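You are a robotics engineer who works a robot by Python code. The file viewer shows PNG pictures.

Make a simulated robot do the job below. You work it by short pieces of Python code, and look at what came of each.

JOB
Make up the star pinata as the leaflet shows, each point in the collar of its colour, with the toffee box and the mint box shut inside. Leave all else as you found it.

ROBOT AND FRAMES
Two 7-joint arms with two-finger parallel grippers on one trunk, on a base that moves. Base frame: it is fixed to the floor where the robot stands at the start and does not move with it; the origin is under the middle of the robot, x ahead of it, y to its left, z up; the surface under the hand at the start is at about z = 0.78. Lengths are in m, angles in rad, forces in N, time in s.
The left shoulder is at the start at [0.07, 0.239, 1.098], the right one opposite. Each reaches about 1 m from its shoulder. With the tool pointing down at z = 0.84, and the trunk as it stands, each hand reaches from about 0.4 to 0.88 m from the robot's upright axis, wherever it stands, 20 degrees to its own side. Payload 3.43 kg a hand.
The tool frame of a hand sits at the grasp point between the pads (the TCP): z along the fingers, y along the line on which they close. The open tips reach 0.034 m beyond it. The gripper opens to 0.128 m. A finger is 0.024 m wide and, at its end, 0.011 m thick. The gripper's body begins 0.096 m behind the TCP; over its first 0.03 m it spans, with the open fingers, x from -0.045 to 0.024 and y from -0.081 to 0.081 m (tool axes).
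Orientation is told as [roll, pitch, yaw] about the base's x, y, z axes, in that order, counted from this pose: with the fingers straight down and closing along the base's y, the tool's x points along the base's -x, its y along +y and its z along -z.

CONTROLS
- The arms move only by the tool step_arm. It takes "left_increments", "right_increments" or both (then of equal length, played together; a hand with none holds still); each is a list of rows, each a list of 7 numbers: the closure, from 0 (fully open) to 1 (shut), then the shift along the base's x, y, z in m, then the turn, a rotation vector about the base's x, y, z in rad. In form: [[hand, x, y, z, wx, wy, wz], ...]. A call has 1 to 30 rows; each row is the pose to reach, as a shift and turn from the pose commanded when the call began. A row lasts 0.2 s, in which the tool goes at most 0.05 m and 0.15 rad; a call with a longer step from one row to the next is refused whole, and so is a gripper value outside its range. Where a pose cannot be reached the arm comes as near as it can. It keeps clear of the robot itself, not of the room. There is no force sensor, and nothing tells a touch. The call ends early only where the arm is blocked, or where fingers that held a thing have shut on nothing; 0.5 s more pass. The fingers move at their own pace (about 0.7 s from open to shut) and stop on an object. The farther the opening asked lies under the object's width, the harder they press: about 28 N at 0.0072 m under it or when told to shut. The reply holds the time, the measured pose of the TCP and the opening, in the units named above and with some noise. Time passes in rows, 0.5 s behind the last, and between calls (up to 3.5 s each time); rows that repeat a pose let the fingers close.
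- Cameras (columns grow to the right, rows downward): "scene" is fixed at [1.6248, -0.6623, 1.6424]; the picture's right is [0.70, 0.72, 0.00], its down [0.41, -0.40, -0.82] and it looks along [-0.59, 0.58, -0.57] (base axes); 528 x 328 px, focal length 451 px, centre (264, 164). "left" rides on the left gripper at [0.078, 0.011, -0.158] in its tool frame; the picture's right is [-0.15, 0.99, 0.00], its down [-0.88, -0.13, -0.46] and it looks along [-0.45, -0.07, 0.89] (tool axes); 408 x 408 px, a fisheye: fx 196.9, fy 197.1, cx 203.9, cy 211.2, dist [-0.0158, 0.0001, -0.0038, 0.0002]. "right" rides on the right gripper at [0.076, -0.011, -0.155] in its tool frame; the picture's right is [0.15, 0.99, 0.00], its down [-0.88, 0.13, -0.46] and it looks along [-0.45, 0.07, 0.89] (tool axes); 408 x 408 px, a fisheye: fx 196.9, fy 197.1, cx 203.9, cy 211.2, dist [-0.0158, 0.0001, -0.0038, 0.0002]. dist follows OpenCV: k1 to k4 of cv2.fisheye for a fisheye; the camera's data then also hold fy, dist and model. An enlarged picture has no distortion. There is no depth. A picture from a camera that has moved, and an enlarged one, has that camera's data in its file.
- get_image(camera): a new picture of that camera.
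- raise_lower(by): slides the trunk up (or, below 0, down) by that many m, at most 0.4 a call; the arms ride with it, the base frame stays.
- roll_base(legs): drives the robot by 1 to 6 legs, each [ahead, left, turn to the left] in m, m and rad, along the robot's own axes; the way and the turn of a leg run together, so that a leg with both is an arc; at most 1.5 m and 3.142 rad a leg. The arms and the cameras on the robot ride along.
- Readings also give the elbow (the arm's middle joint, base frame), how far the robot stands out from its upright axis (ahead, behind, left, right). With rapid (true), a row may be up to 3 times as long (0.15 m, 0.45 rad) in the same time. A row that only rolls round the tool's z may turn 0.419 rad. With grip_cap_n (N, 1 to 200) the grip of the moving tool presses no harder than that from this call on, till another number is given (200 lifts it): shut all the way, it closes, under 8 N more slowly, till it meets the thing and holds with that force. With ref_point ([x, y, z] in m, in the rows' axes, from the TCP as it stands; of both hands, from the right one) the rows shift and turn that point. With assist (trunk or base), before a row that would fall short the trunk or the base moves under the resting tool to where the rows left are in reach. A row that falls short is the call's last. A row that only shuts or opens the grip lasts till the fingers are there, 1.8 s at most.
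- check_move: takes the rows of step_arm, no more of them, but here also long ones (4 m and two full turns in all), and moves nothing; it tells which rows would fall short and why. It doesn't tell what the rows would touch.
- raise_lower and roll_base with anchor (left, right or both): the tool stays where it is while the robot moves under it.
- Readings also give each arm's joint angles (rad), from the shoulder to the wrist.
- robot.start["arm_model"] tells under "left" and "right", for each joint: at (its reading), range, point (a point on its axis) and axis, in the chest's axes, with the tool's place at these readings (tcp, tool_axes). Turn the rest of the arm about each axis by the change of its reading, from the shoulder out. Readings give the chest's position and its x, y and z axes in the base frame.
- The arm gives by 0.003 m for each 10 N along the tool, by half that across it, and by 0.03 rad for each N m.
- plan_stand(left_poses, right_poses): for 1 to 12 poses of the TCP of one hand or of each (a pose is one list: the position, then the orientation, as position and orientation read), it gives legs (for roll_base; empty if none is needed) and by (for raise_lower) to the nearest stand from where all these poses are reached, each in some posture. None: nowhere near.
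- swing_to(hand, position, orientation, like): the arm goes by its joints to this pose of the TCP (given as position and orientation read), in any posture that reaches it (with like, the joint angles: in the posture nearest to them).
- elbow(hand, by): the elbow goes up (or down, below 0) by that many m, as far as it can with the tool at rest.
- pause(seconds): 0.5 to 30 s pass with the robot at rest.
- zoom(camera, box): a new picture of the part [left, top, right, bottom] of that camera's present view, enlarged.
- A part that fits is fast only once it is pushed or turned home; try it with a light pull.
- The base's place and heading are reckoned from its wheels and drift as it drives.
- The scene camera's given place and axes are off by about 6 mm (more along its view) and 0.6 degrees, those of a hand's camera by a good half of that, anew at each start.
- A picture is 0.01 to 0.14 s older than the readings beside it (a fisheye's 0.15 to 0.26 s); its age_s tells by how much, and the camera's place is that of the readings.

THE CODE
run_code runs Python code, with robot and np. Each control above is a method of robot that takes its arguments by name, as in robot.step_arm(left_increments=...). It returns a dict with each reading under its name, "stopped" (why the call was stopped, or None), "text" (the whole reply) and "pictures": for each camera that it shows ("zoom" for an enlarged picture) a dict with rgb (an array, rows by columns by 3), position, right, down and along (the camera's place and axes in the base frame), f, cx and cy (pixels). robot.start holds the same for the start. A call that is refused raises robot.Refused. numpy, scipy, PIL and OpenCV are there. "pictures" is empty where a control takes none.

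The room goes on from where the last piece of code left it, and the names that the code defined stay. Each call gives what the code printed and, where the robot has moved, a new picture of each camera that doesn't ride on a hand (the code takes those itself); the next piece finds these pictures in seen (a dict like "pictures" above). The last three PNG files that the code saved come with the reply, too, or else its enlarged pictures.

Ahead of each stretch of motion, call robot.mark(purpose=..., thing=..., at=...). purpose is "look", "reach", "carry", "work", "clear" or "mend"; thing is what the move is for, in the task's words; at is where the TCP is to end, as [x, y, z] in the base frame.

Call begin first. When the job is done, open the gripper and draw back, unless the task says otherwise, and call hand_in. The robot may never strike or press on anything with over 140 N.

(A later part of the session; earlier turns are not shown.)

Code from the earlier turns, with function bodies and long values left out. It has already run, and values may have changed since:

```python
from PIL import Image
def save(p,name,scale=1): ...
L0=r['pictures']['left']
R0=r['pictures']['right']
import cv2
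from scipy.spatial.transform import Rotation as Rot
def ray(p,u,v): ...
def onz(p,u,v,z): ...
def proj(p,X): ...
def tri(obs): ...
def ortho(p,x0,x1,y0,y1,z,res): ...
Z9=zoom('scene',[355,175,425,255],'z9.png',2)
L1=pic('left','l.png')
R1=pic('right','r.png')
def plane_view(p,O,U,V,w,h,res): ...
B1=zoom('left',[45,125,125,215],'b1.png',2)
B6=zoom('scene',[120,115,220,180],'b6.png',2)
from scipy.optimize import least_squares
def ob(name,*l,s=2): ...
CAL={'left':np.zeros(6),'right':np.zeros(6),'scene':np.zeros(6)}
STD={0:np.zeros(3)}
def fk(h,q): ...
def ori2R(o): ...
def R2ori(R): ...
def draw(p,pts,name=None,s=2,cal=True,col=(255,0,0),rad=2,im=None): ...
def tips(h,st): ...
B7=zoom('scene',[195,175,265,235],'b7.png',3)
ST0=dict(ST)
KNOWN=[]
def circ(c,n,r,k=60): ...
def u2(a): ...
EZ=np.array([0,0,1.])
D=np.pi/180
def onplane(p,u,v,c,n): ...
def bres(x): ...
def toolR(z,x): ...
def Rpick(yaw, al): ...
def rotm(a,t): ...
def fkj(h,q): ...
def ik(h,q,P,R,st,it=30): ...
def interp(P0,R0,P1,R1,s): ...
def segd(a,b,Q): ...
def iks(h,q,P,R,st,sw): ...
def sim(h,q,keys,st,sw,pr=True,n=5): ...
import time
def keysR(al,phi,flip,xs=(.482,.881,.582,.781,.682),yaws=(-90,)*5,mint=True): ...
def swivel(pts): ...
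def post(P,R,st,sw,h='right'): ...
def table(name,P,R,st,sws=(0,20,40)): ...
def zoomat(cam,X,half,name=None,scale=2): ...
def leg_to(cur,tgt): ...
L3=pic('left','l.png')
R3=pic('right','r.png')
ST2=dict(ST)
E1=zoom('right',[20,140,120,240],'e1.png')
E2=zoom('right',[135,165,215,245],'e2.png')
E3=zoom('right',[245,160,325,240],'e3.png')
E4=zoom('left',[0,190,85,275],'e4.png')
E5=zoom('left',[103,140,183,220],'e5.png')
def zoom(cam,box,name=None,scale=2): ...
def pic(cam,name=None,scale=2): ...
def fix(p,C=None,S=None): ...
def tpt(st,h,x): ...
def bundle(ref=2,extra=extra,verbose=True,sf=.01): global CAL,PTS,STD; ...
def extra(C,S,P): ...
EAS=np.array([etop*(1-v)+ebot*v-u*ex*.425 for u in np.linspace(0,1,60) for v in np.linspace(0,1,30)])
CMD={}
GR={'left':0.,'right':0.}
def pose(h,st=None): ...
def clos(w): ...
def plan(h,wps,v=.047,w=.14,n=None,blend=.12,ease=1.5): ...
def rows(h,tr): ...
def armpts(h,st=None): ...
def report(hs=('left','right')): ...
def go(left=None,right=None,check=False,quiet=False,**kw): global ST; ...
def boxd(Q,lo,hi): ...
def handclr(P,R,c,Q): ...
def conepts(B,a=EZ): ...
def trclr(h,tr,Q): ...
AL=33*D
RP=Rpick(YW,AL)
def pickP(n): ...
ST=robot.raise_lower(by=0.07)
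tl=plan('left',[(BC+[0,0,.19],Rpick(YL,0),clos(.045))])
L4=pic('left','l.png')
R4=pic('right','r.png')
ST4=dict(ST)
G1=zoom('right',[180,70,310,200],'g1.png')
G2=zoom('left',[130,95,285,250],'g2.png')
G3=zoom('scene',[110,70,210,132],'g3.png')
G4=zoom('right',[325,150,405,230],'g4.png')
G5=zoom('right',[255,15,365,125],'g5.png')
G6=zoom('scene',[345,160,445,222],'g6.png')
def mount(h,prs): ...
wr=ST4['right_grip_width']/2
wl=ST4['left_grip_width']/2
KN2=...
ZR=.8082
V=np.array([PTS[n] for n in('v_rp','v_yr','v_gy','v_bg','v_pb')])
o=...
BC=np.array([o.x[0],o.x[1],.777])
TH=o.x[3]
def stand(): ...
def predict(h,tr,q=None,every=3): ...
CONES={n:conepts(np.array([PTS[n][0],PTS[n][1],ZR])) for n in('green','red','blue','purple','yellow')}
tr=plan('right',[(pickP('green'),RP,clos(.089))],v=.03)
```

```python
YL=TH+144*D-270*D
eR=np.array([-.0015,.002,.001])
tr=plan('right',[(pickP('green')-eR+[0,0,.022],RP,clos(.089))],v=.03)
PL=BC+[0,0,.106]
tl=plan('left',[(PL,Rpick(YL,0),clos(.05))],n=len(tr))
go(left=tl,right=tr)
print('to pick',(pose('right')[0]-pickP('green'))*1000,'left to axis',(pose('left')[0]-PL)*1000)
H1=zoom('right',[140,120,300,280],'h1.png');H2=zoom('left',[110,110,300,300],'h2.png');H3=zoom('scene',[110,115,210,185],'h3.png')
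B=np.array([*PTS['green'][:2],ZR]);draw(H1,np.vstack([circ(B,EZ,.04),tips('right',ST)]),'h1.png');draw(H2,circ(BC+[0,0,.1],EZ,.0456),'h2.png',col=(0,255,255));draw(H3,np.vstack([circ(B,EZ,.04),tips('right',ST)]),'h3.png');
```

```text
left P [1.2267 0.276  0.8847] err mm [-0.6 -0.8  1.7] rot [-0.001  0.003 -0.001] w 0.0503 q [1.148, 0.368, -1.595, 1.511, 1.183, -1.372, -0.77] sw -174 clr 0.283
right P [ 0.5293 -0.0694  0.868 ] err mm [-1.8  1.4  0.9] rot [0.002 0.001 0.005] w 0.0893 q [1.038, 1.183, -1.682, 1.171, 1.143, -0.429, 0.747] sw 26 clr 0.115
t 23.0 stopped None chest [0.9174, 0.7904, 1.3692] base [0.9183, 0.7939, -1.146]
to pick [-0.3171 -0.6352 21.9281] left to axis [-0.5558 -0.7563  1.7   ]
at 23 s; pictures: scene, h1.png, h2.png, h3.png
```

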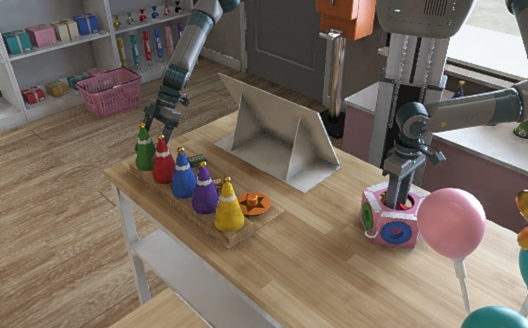

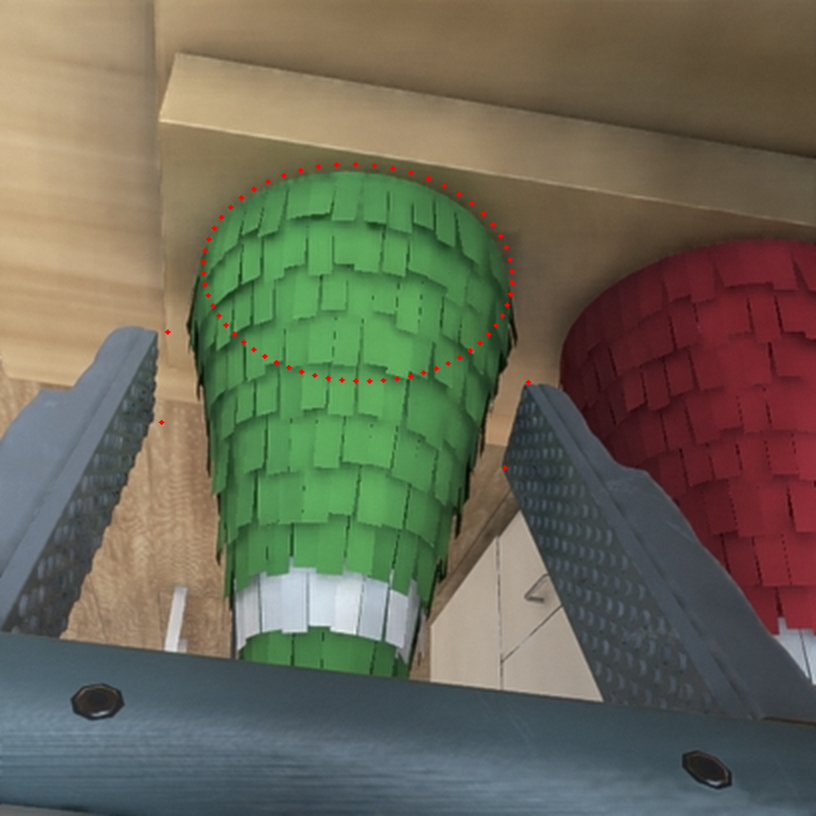

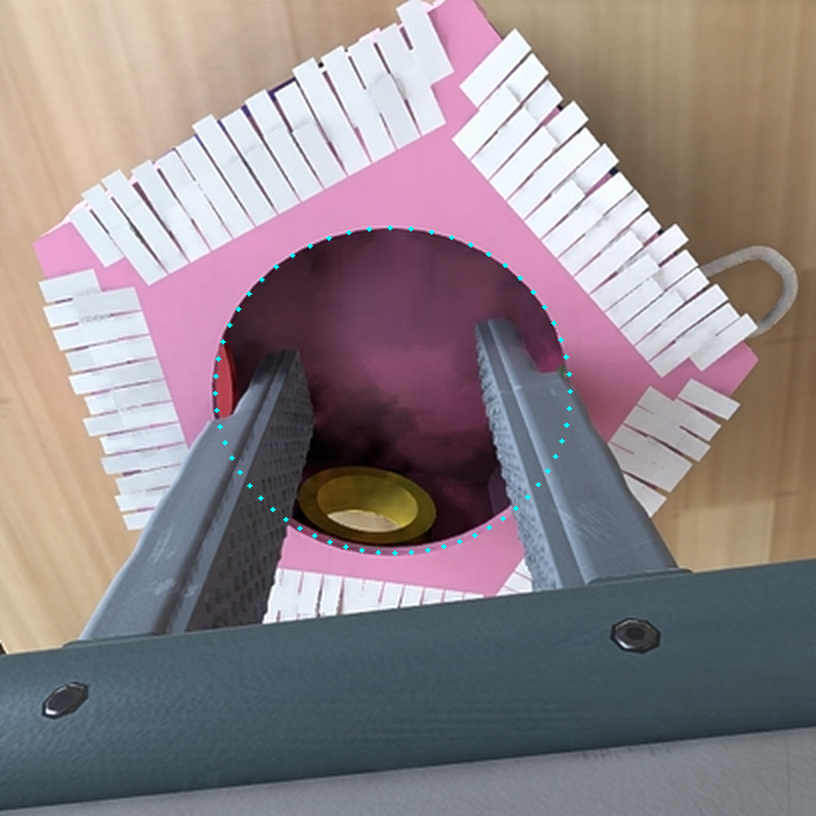

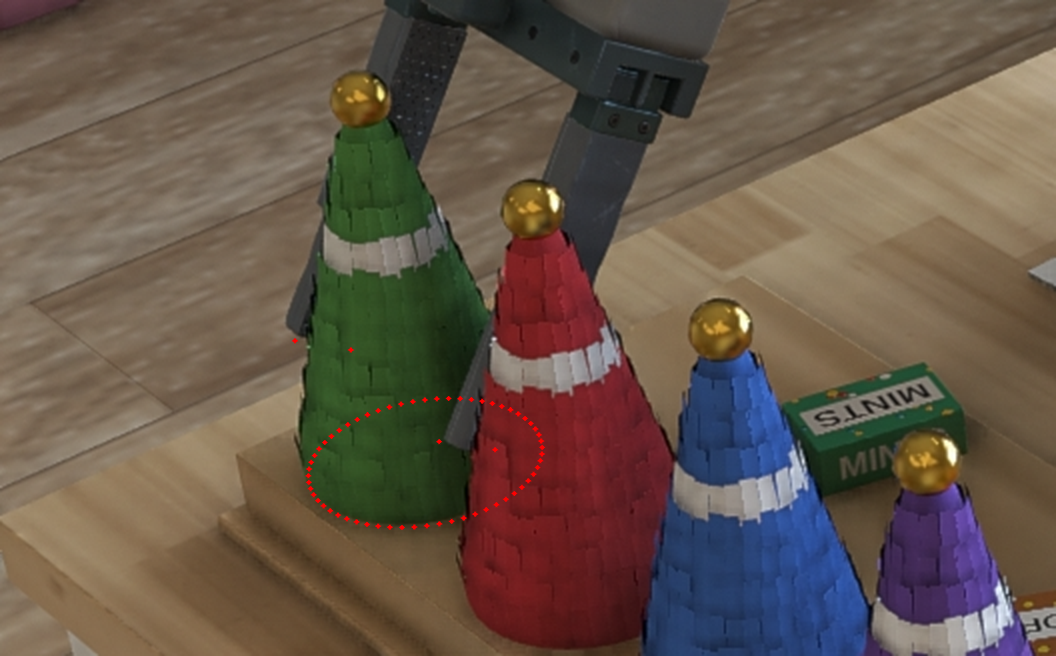

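```python
eR=np.array([-.0018,.0016,.001]);dB=np.array([-.0012,-.0005,0])
P=pickP('green')+dB-eR
tr=plan('right',[(P,RP,clos(.089))],v=.015,ease=1)+[(P,RP,clos(.066))]*2
Pl=PL+[0.0005,0.0003,-.0015];Rl=Rpick(YL,0)
tl=plan('left',[(Pl,Rl,clos(.06))],n=len(tr)-2,ease=1)+[(Pl,Rl,clos(.084))]*2
go(left=tl,right=tr)
STg=dict(ST)
H1=zoom('right',[140,120,300,280],'h1.png');H2=zoom('left',[100,100,310,310],'h2.png');H3=zoom('scene',[110,115,210,185],'h3.png')
draw(H1,np.vstack([circ(B+dB,EZ,.04),tips('right',ST)]),'h1.png');draw(H2,circ(BC+[0,0,.1],EZ,.0456),'h2.png',col=(0,255,255));draw(H3,np.vstack([circ(B+dB,EZ,.04),tips('right',ST)]),'h3.png');
```

```text
left P [1.2266 0.2769 0.8832] err mm [-1.2 -0.2  1.7] rot [ 0.001 -0.002 -0.001] w 0.0698 q [1.148, 0.368, -1.597, 1.51, 1.178, -1.374, -0.768] sw -174 clr 0.283
right P [ 0.5289 -0.07    0.8463] err mm [-1.3  0.9  1.2] rot [ 0.003 -0.002 -0.002] w 0.0785 q [1.0, 1.147, -1.677, 1.114, 1.154, -0.396, 0.745] sw 27 clr 0.102
t 29.3 stopped None chest [0.9175, 0.7903, 1.3692] base [0.9183, 0.7939, -1.146]
at 30 s; pictures: scene, h1.png, h2.png, h3.png
```

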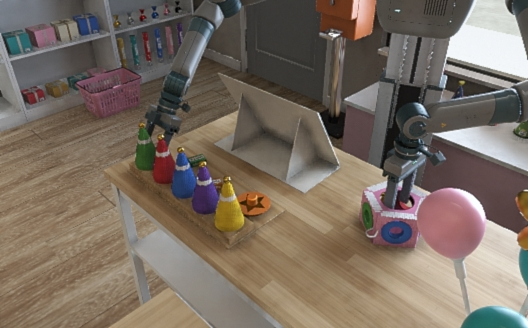

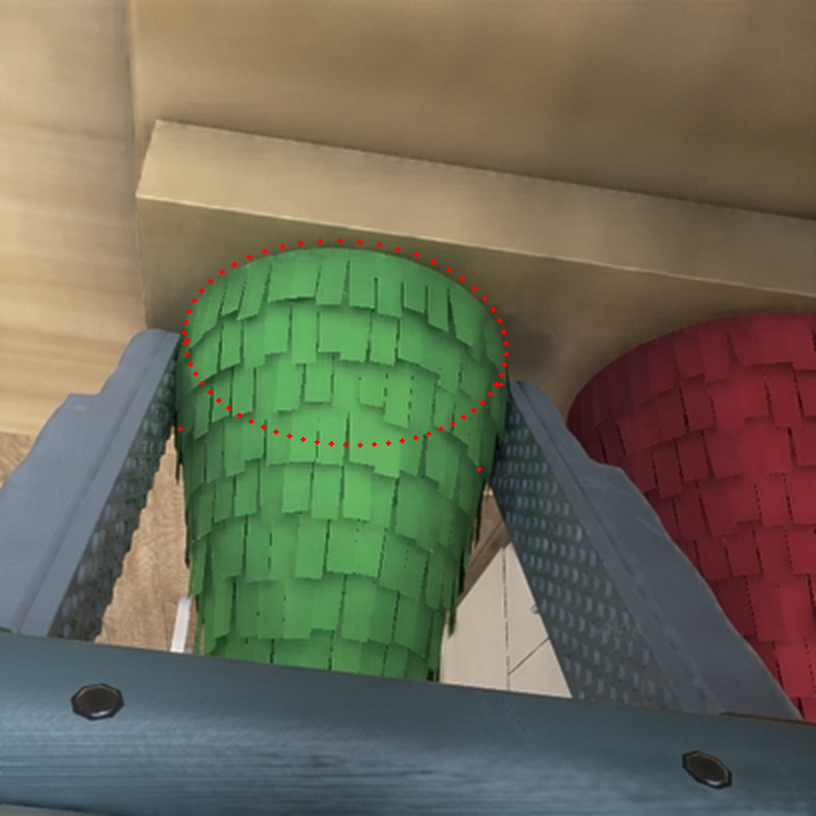

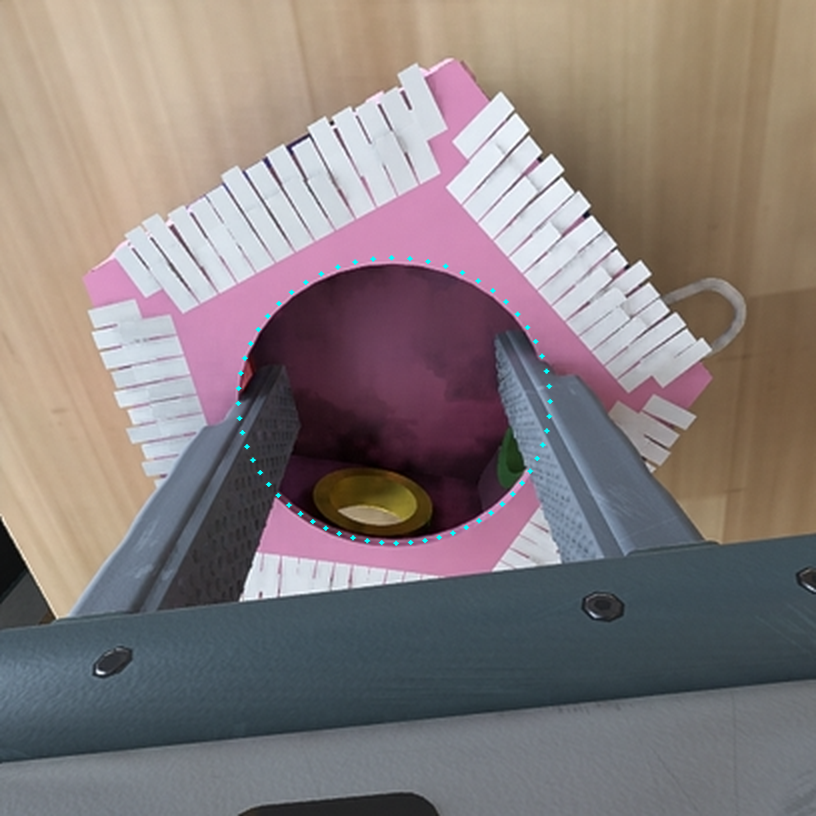

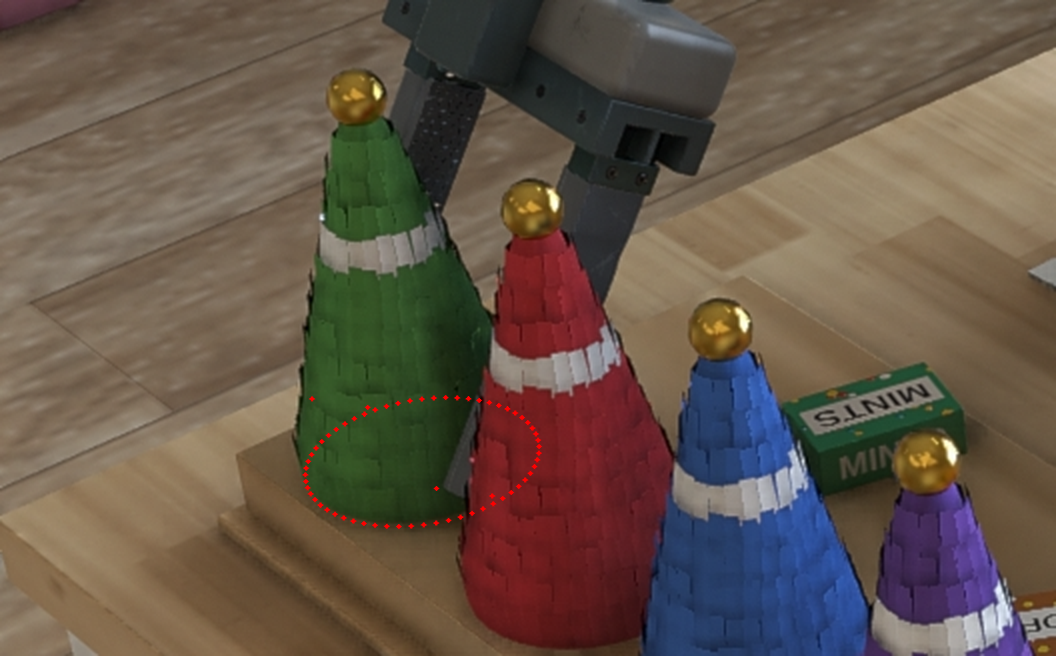

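```python
from scipy.spatial import cKDTree
HG=H1;HB=H2
Pg,Rg=pose('right');CB=RP.T@(B+np.array([-.0014,-.0018,0])-Pg);CA=RP.T@EZ;print('cone base in tool',CB,CA)
CB[1]=0
PHI=135*D;RI=Rpick(PHI,AL-90*D);NI=u2(PHI)
def insP(gap): return BC+(.0768+gap)*NI+.05*EZ-RI@CB
LH=np.vstack([circ(BC+[0,0,z-.777],EZ,r_,40) for z,r_ in [(.78,.095),(.83,.095),(.877,.095),(.91,.055),(.95,.055),(.975,.09),(1.0,.09),(1.03,.115),(1.06,.115),(1.1,.07),(1.15,.07),(1.18,.06)]])
def coneclr(tr,Q,h='right'):
    T=cKDTree(Q);C=np.vstack([conepts(CB,CA),circ(CB-.024*CA,CA,.018,12)]);prev=CMD[h];out=[]
    for P,R,c in tr:
        out.append(min(T.query(p_+C@r_.T)[0].min() for p_,r_ in (interp(*prev,P,R,s) for s in (.5,1))));prev=(P,R)
    return np.round(np.array(out)*1000).astype(int)
print(Rot.from_matrix(RI@RP.T).as_rotvec())
def Rmix(f): return interp(np.zeros(3),RP,np.zeros(3),RI,f)[1]
def chain(h,*segs):
    sv=(CMD[h],GR[h]);out=[]
    for wps,kw in segs:
        t=plan(h,wps,**kw);out+=t;CMD[h]=t[-1][:2];GR[h]=t[-1][2]
    CMD[h],GR[h]=sv;return out
c=GR['right'];P0=CMD['right'][0]
pre=[(P0+[0,0,z],RP,c) for z in (.006,.02)]
sv=CMD['right'];CMD['right']=pre[-1][:2]
tr=pre+plan('right',[(P0+[0,0,.2],RP,c),([.72,.08,1.15],Rmix(.3),c),([.97,.27,1.16],Rmix(.7),c),(insP(.07)+[0,0,.17],RI,c),(insP(.05),RI,c)],v=.048,w=.145);CMD['right']=sv
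others=np.vstack([CONES[n] for n in CONES if n!='green'])
for nm,Q in (('easel',EAS),('cones',others),('left',LH)): print(nm,trclr('right',tr,Q),coneclr(tr,Q))
predict('right',tr,every=2)
def turnL(yaw,lift=.004):
    P,R=CMD['left'];c=GR['left'];d=Rot.from_matrix(Rpick(yaw,0)@R.T).as_rotvec()[2];N=int(np.ceil(abs(d)/.125+1.5));t=np.arange(N)+.5;vel=np.minimum(1,np.minimum(t,N-t)/2);s=np.cumsum(vel)/vel.sum()
    return [(Pl+[0,0,lift*(i<N-1)],rotm(EZ,d*x)@R,c) for i,x in enumerate(s)]
YAW0=YL+PHI-(TH+288*D);print(YAW0/D)
tl=turnL(YAW0);predict('left',tl,every=30)
go(left=tl,right=tr[:30],check=True);print(len(tr))
```

```text
cone base in tool [ 0.0104 -0.0007  0.0387] [-0.5446  0.     -0.8387]
[ 0.7729 -1.7565 -1.7885]
easel [ 89  90  95  86  87 102 119 121 125 136 148 135 115  95  78  68  59  59
  63  73  72  72  88 107 121 111  87  66  60] [297 293 290 283 271 256 238 215 190 168 149 132 114  97  81  67  58  53
  50  51  57  74  97 120 136 140 131 120 114]
cones [ 16  16  18  25  37  43  48  69  96 122 148 181 205 223 237 255 272 288
 306 324 339 355 375 399 419 420 408 400 399] [ 20  20  22  30  42  47  50  53  67  96 131 156 178 202 217 238 260 279
 301 322 340 360 382 405 422 420 410 403 401]
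left [550 548 547 546 546 546 534 508 476 444 418 396 365 329 294 253 210 170
 134 101  72  52  42  38  44  59  50  45  40] [649 649 649 642 634 623 598 559 514 470 429 390 348 305 264 224 186 150
 116  83  52  28  15   9  17  28  16  11  10]
0 e 0.000 [ 1.    1.14 -1.68  1.1   1.17 -0.4   0.73] sw 27 clr 0.104
2 e 0.000 [ 1.05  1.18 -1.67  1.18  1.15 -0.46  0.74] sw 25 clr 0.123
4 e 0.000 [ 1.19  1.31 -1.63  1.36  1.17 -0.64  0.69] sw 18 clr 0.187
6 e 0.000 [ 1.31  1.38 -1.58  1.53  1.19 -0.84  0.78] sw 10 clr 0.241
8 e 0.000 [ 1.36  1.42 -1.52  1.75  1.22 -1.01  1.15] sw 5 clr 0.271
10 e 0.000 [ 1.41  1.42 -1.47  1.96  1.26 -1.12  1.55] sw 1 clr 0.299
12 e 0.000 [ 1.42  1.39 -1.44  2.13  1.26 -1.15  1.99] sw -1 clr 0.312
14 e 0.000 [ 1.4   1.32 -1.43  2.29  1.17 -1.13  2.49] sw -1 clr 0.309
16 e 0.010 [ 1.31  1.2  -1.36  2.44  1.01 -1.19  3.  ] sw -4 clr 0.303
17 e 0.038 [ 0.75  0.93 -0.66  2.51  0.93 -1.57  3.  ] sw -28 clr 0.175
18 e 0.057 [ 0.55  0.59 -0.4   2.51  0.77 -1.87  3.  ] sw -50 clr 0.121
19 e 0.103 [ 0.44  0.39 -0.38  2.51  0.56 -1.96  3.  ] sw -61 clr 0.128
20 e 0.123 [ 0.3   0.26 -0.42  2.51  0.33 -1.92  3.  ] sw -68 clr 0.161
21 e 0.110 [ 0.14  0.15 -0.47  2.51  0.11 -1.8   3.  ] sw -77 clr 0.212
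22 e 0.063 [-0.03  0.03 -0.51  2.51 -0.07 -1.62  3.  ] sw -89 clr 0.275
24 e 0.000 [-0.33 -0.16 -0.5   2.4  -0.24 -1.18  3.  ] sw -114 clr 0.290
26 e 0.000 [-0.4  -0.17 -0.42  2.16 -0.2  -0.85  3.  ] sw -120 clr 0.245
28 e 0.000 [-0.4  -0.16 -0.38  1.98 -0.17 -0.67  3.  ] sw -121 clr 0.210
-279.0
0 e 0.000 [ 1.15  0.36 -1.6   1.49  1.19 -1.37 -0.81] sw -174 clr 0.284
15 e 0.000 [ 1.26  0.35 -1.79  1.49  1.29 -1.23 -2.51] sw 175 clr 0.283
29 rows right hand would fall short: row 19, 20, 21, 22, 23, 24, 25, 26, 27, 28, 29 (row 19: joint 4, 7 at its end (1 is at the shoulder); short by 0.042 m and 0.14 rad; another posture of the arm reaches the last pose; with assist the robot looks for a place from which the rows are in reach)
29
at 32 s; pictures: scene
```

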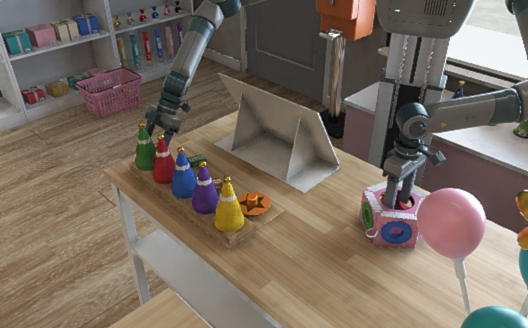

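```python
from scipy.optimize import minimize
def Rt(az,tilt,roll): return Rpick(az*D,tilt*D)@rotm(EZ,-roll*D)
print(Rot.from_matrix(Rt(-45,57,180)@RI.T).magnitude())
TE=cKDTree(EAS);TLH=cKDTree(LH)
def carry(x,P0,gap=.05,v=.048,w=.146):
    c=GR['right'];pre=[(P0+[0,0,z],RP,c) for z in (.006,.02)]
    sv=CMD['right'];CMD['right']=pre[-1][:2]
    t=pre+plan('right',[(P0+[0,0,.2],RP,c),(x[0:3],Rt(x[6],x[7],x[8]),c),(x[3:6],Rt(x[9],x[10],x[11]),c),(insP(gap),RI,c)],v=v,w=w,blend=.14);CMD['right']=sv;return t
def evalp(t,oth,pr=False):
    q=np.array(ST['right_joint angles']);st=stand();C=np.vstack([conepts(CB,CA)[::3],circ(CB-.024*CA,CA,.018,8)]);m=[]
    for P,R,c in t[5:]:
        q,e,pts=ik('right',q,P,R,st,8);W=P+C@R.T
        m.append([min(handclr(P,R,c,EAS[::2]),TE.query(W)[0].min()),min(handclr(P,R,c,LH[120:]),cKDTree(LH[120:]).query(W)[0].min()),2.51-q[3],min(segd(pts[3],pts[5],EAS[::2]),segd(pts[1],pts[3],EAS[::2])),-e])
    m=np.array(m)
    if pr: print(np.round(m.T*1000).astype(int))
    return m.min(0)
x0=np.array([.88,.14,1.16,1.03,.37,1.05,-70,28,95,-55,38,160])
sc=np.array([.03]*6+[10,8,15,10,8,12]);best=None;rng=np.random.default_rng(0);t0=time.time()
def cost(x):
    t=carry(x,P0);m=evalp(t,others);return len(t)*.02+100*(max(0,.06-m[0])+max(0,.055-m[1])+.2*max(0,.15-m[2])+max(0,.11-m[3])-5*m[4])
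bx,bc=x0,cost(x0)
while time.time()-t0<25:
    x=bx+sc*rng.normal(size=12)*rng.choice([.2,.5,1]);cc=cost(x)
    if cc<bc: bx,bc=x,cc
print(bx,bc);tr=carry(bx,P0);print(len(tr),evalp(tr,others,True));predict('right',tr);print(coneclr(tr,others),coneclr(tr,LH))
```

```text
2.5200097179178363e-16
[  0.8405   0.1775   1.2237   1.0137   0.4123   1.1319 -34.1277  21.4591
  47.3283 -25.5203  -8.1009 105.7971] 0.8274462202035623
[[ 112  119  119  118  124  135  149  144  133  124  121  123  121  112
    98   84   76   75   79   90  109  121  125  119  112  105  100  101
   104  103   86   66   60]
 [ 546  539  522  501  476  452  432  412  384  359  333  310  283  257
   231  208  185  162  143  126  114  101   89   79   69   59   61   63
    64   70   69   76   81]
 [1081  999  907  812  727  651  582  521  467  420  380  347  319  291
   262  234  213  199  193  198  211  219  212  189  163  151  155  179
   225  292  380  489  530]
 [ 215  235  247  256  267  279  292  306  320  334  346  355  359  359
   356  351  347  346  344  341  337  329  316  299  278  255  232  209
   186  166  147  132  127]
 [   0    0    0    0    0    0    0    0    0    0    0    0    0    0
     0    0    0    0    0    0    0    0    0    0    0    0    0    0
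     0    0    0    0    0]]
38 [ 0.0596  0.0591  0.1508  0.1275 -0.0001]
0 e 0.000 [ 1.    1.14 -1.68  1.1   1.17 -0.4   0.73] sw 27 clr 0.104
3 e 0.000 [ 1.12  1.25 -1.65  1.28  1.15 -0.55  0.72] sw 22 clr 0.153
6 e 0.000 [ 1.3   1.38 -1.59  1.51  1.19 -0.79  0.59] sw 11 clr 0.235
9 e 0.000 [ 1.39  1.45 -1.56  1.78  1.22 -0.91  0.32] sw 6 clr 0.267
12 e 0.000 [ 1.47  1.44 -1.52  1.99  1.31 -1.07  0.03] sw 1 clr 0.306
15 e 0.000 [ 1.56  1.35 -1.47  2.13  1.43 -1.24 -0.22] sw -3 clr 0.346
18 e 0.000 [ 1.64  1.19 -1.45  2.22  1.56 -1.39 -0.4 ] sw -5 clr 0.359
21 e 0.000 [ 1.63  0.97 -1.49  2.3   1.62 -1.48 -0.51] sw -3 clr 0.347
24 e 0.000 [ 1.61  0.67 -1.55  2.31  1.66 -1.55 -0.6 ] sw -0 clr 0.340
27 e 0.000 [ 1.56  0.39 -1.65  2.3   1.55 -1.6  -0.69] sw 2 clr 0.315
30 e 0.000 [ 1.46  0.26 -1.89  2.36  1.01 -1.63 -0.72] sw 7 clr 0.255
33 e 0.000 [ 1.33  0.16 -2.22  2.29  0.4  -1.66 -0.77] sw 14 clr 0.186
36 e 0.000 [ 1.19  0.05 -2.53  2.02 -0.12 -1.63 -0.8 ] sw 24 clr 0.132
37 e 0.000 [ 1.17  0.04 -2.56  1.98 -0.17 -1.62 -0.8 ] sw 26 clr 0.127
[ 20  20  22  30  42  47  49  56  60  73  95 122 146 166 190 218 240 262
 282 301 316 331 347 366 387 409 428 438 438 431 424 417 411 407 402 400
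 400 401] [649 649 649 642 635 624 606 579 547 514 481 450 419 389 360 332 307 281
 257 231 206 183 162 143 128 116 104  92  79  67  59  58  63  49  30  20
  13  10]
at 32 s; pictures: none, as the robot has not moved
```

```python
robot.mark(purpose='carry',thing='green point',at=insP(0).tolist())
def liftrows(P0,c): return [(P0+[0,0,z],RP,c) for z in (.006,.02,.05,.095,.14,.18,.20)]
go(left=tl,right=liftrows(P0,GR['right']))
STl=dict(ST)
H1=zoom('right',[140,120,300,280],'h1.png');H2=zoom('left',[100,100,310,310],'h2.png')
P,R=pose('right');H3=zoomat('scene',P+R@(CB+.06*CA),35,'h3.png',3)
def conemodel(P,R): return np.vstack([circ(P+R@CB,R@CA,.04),circ(P+R@(CB-.02*CA),R@CA,.017,30),[P+R@(CB+.145*CA)]])
draw(H3,np.vstack([conemodel(P,R),tips('right',ST)]),'h3.png',s=3);draw(H1,conemodel(P,R),'h1.png');
```

```text
left P [1.227  0.2771 0.8834] err mm [-0.8  0.   1.9] rot [ 0.005 -0.002  0.005] w 0.0698 q [1.262, 0.356, -1.782, 1.506, 1.286, -1.244, -2.491] sw 176 clr 0.285
right P [ 0.5309 -0.0678  1.045 ] err mm [ 0.7  3.1 -0.1] rot [ 0.003 -0.001 -0.003] w 0.0785 q [1.304, 1.377, -1.581, 1.461, 1.197, -0.801, 0.654] sw 11 clr 0.239
t 35.7 stopped None chest [0.9177, 0.7903, 1.3695] base [0.9183, 0.7939, -1.146]
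at 36 s; pictures: scene, h2.png, h3.png, h1.png
```

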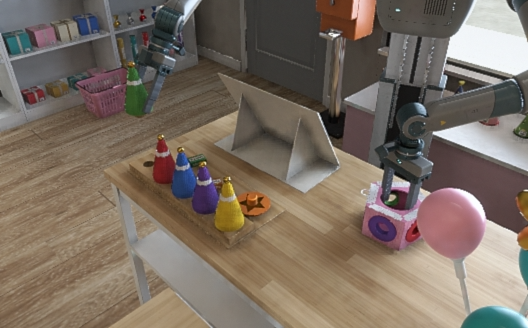

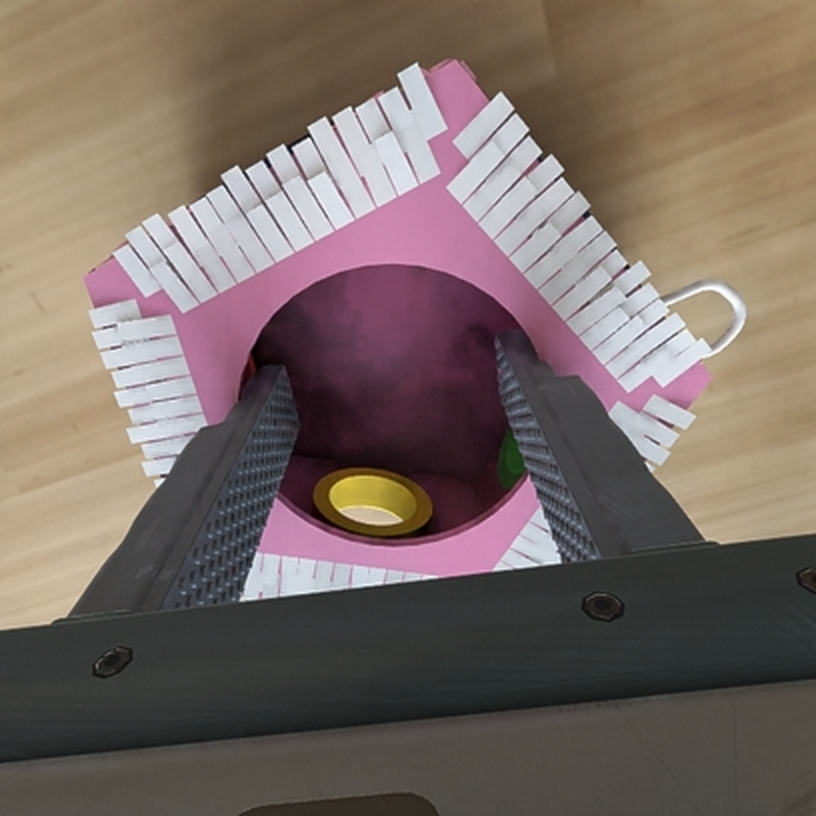

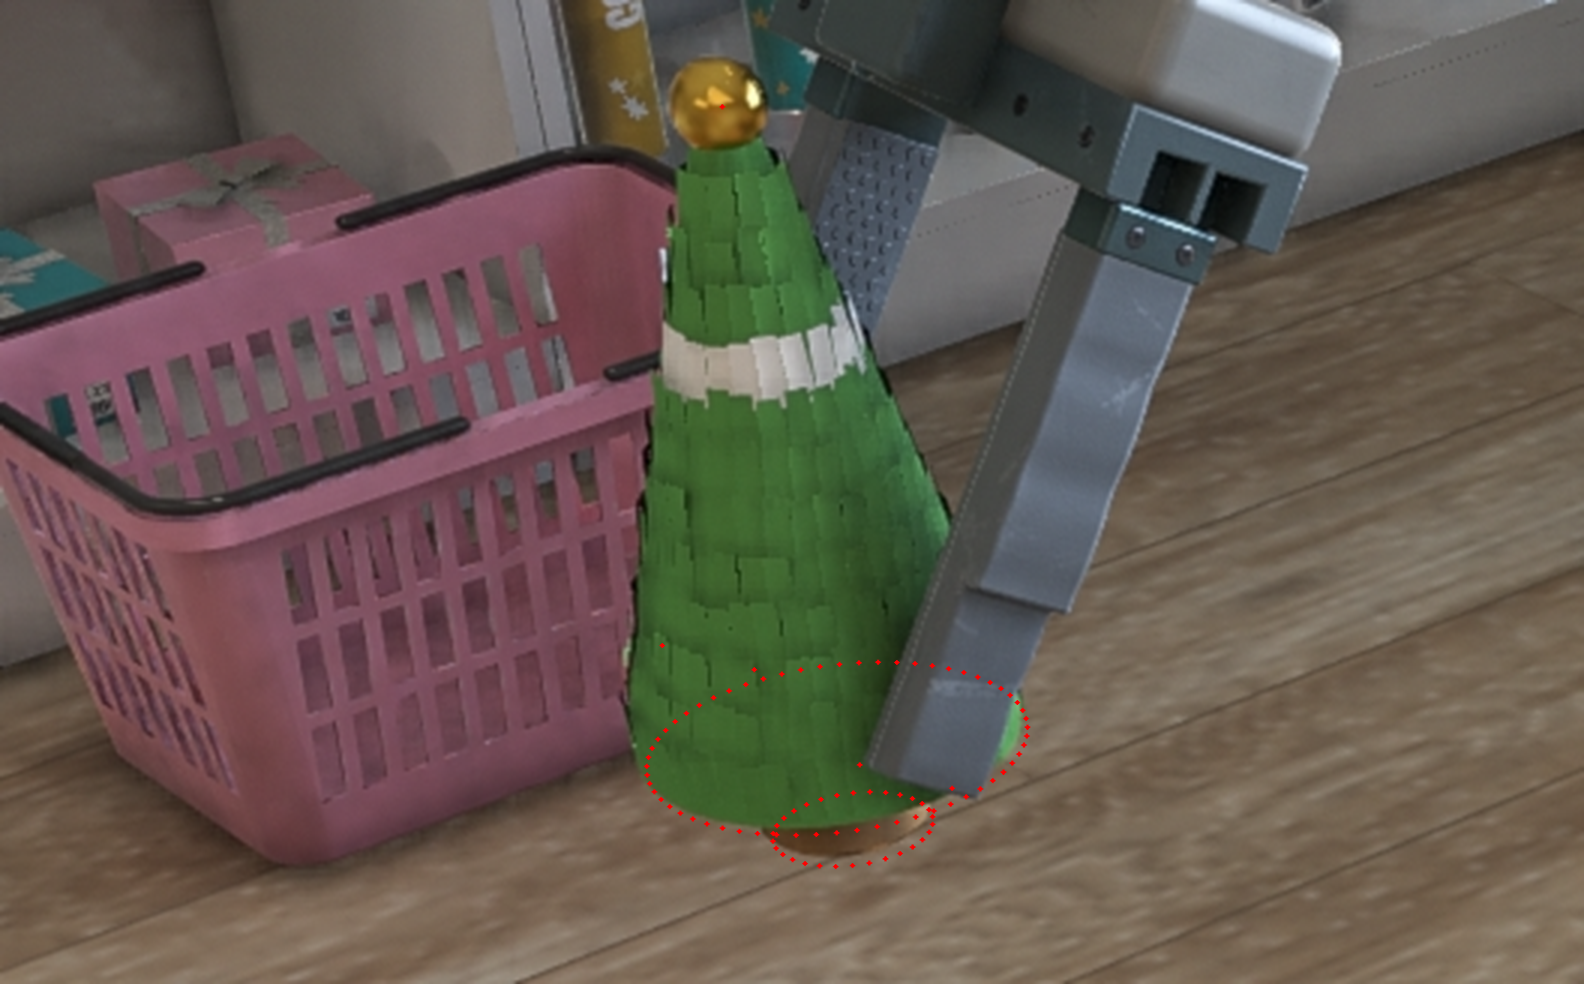

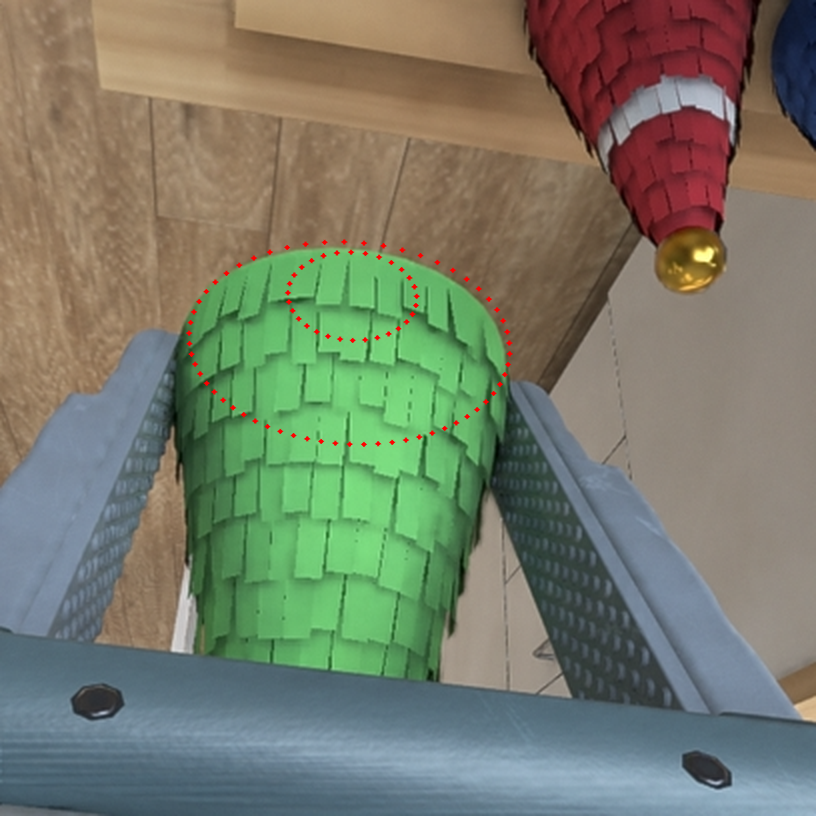

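```python
from scipy.ndimage import map_coordinates,gaussian_filter
def edges(p,X,Xout,rng_=6):
    F=fix(p);a=proj(F,X);b=proj(F,Xout);tn=np.gradient(a,axis=0);n=np.stack([tn[:,1],-tn[:,0]],1);n/=np.linalg.norm(n,axis=1)[:,None]
    img=np.asarray(p['rgb']).astype(float);ch=img/(img.sum(-1,keepdims=True)+30);ch=np.dstack([ch,np.log(img.sum(-1)+30)*.08]);ch=gaussian_filter(ch,(.8,.8,0))
    s=np.arange(-rng_,rng_+.01,.25);out=[]
    for a_,n_ in zip(a,n):
        uv=a_+s[:,None]*n_;v=np.stack([map_coordinates(ch[...,k],[uv[:,1]-.5,uv[:,0]-.5],order=1,mode='nearest') for k in range(4)],1)
        g=gaussian_filter(np.linalg.norm(np.gradient(v,axis=0),axis=1),2);out.append(uv[np.argmax(g)])
    return np.array(out)
def arc(c,n,r,toward,half,k=11):
    d=np.array(toward,float);d-=n*(d@n);d/=np.linalg.norm(d);e=np.cross(n,d);t=np.linspace(-half,half,k)*D;return c+r*(np.outer(np.cos(t),d)+np.outer(np.sin(t),e))
def marks(im,uv,s=2,col=(0,255,255)):
    for u,v in uv: cv2.circle(im,(int(round((u*s-.5)*16)),int(round((v*s-.5)*16))),32,col,-1,cv2.LINE_AA,4)
    return im
H4=zoom('scene',[130,140,230,202]);ob('blue',)
ARCS=[];ims={}
for p,n,half in [(B7,'yellow',70),(B7,'purple',35),(B6,'green',30),(G1,'green',60),(G1,'red',60),(E1,'green',50),(E1,'red',50),(E2,'yellow',60),(E4,'yellow',55),(B1,'green',55),(B1,'red',55),(H4,'red',30)]:
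    c=np.array([*PTS[n][:2],ZR]);X=arc(c,EZ,.04,fix(p)['position']-c,half,7);uv=edges(p,X,X);ARCS.append((p,n,uv))
    ims[id(p)]=marks(draw(p,X,im=ims.get(id(p))),uv)
l=[cv2.resize(i,(int(i.shape[1]*500/i.shape[0]),500)) for i in ims.values()]
Image.fromarray(np.vstack([np.hstack(l[:2])[:,:1600],np.hstack(l[2:6])[:,:1600]])).save('c.png')
def extra2(C,S,P):
    r=extra(C,S,P)
    for i in range(len(KNOWN)): r[i]=r[i]*np.array([.4,.8])
    for p,n,uv in ARCS:
        F=fix(p,C,S);r.append(np.array([np.linalg.norm((onz(F,u,v,P['rack_nl'][2])-P[n])[:2])-.04 for u,v in uv[::2]])/.0007)
    return r
old=dict(PTS);bundle(extra=extra2,sf=.003,verbose=False)
for n in ('green','red','blue','purple','yellow','rack_nl','v_gy','v_yr','v_rp','v_bg'): print(n,PTS[n],np.round((PTS[n]-old[n])*1000,1))
print([np.round(a,1) for a in extra2(CAL,STD,PTS)])
draw(H3,np.vstack([conemodel(P,R),tips('right',ST)]),'h3.png',s=3);draw(H1,conemodel(P,R),'h1.png');
```

```text
cost 120.24625873012803 {'left': array([ 0.0037,  0.0008,  0.0063,  0.0004, -0.0041,  0.0054, -0.0037]), 'right': array([-0.0069, -0.0008, -0.0118,  0.0014, -0.0019,  0.0023,  0.0004]), 'scene': array([-0.0091,  0.0028,  0.0003,  0.0031, -0.0038,  0.0019, -0.0005])} {0: array([0.039 , 0.0253, 0.0319]), 2: array([0., 0., 0.])}
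green [ 0.5295 -0.0809  0.953 ] [-0.7 -0.3 -0.3]
red [ 0.6296 -0.0769  0.9532] [-0.5 -0.4 -0.1]
blue [ 0.7297 -0.0725  0.9531] [-0.3  0.   0. ]
purple [ 0.8299 -0.0685  0.953 ] [-0.   0.   0.2]
yellow [ 0.9295 -0.0639  0.9528] [-0.1  0.6  0.1]
rack_nl [ 0.478  -0.0381  0.809 ] [-0.3  0.5  0.6]
v_gy [1.1405 0.2442 0.8775] [ 0.2 -0.2  0.4]
v_yr [1.1702 0.349  0.8776] [ 0.3 -0.2  0.3]
v_rp [1.279  0.3532 0.8766] [ 0.2 -0.4  0.2]
v_bg [1.2311 0.1838 0.8774] [ 0.1 -0.1  0.5]
[array([-0.4,  1.2]), array([-0.4,  1.4]), array([-0.6,  1.1]), array([-0.5,  1.3]), array([1.5, 0.6]), array([1.3, 0.2]), array([ 0.2, -0.2]), array([ 0.2, -0.2]), array([ 0.5, -0.9]), array([ 1.2, -1.1]), array([ 1. , -0.2]), array([-0.7, -0.5]), array([-0.7,  0.4]), array([-0.6,  0.9]), array([-1.7,  0. ]), array([-0.6,  0.9]), array([ 1. , -0.5]), array([ 0.3, -0.1]), array([-2.1,  0.3]), array([-0.2,  0.2, -0.1, -0.5]), array([-1. , -0.6]), array([-0.4]), array([ 0.1, -1.2, -0.2]), array([-0.3, -0.3,  0.1]), array([0.6, 1.4, 0.4, 0.4]), array([ 0.1, -0.3, -0.3,  0.9]), array([ 0. , -0.1, -0.3, -2.7]), array([ 0.1,  0.6,  0.3, -0. ]), array([ 0.5,  0.3,  0.2, -0.5]), array([ 0.3, -0.4, -0.9, -0.6]), array([-0.4, -0.2, -0.4, -0.4]), array([-6. ,  1.7,  1.4,  0.5]), array([0.3, 3.6, 9. , 5. ]), array([-0.8, -0.8, -0.9, -0.7]), array([-0.6, -1.2, -1.1, -0.7]), array([-0.3,  0. , -0.1, -5.5])]
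at 38 s; pictures: c.png, h3.png, h1.png
```

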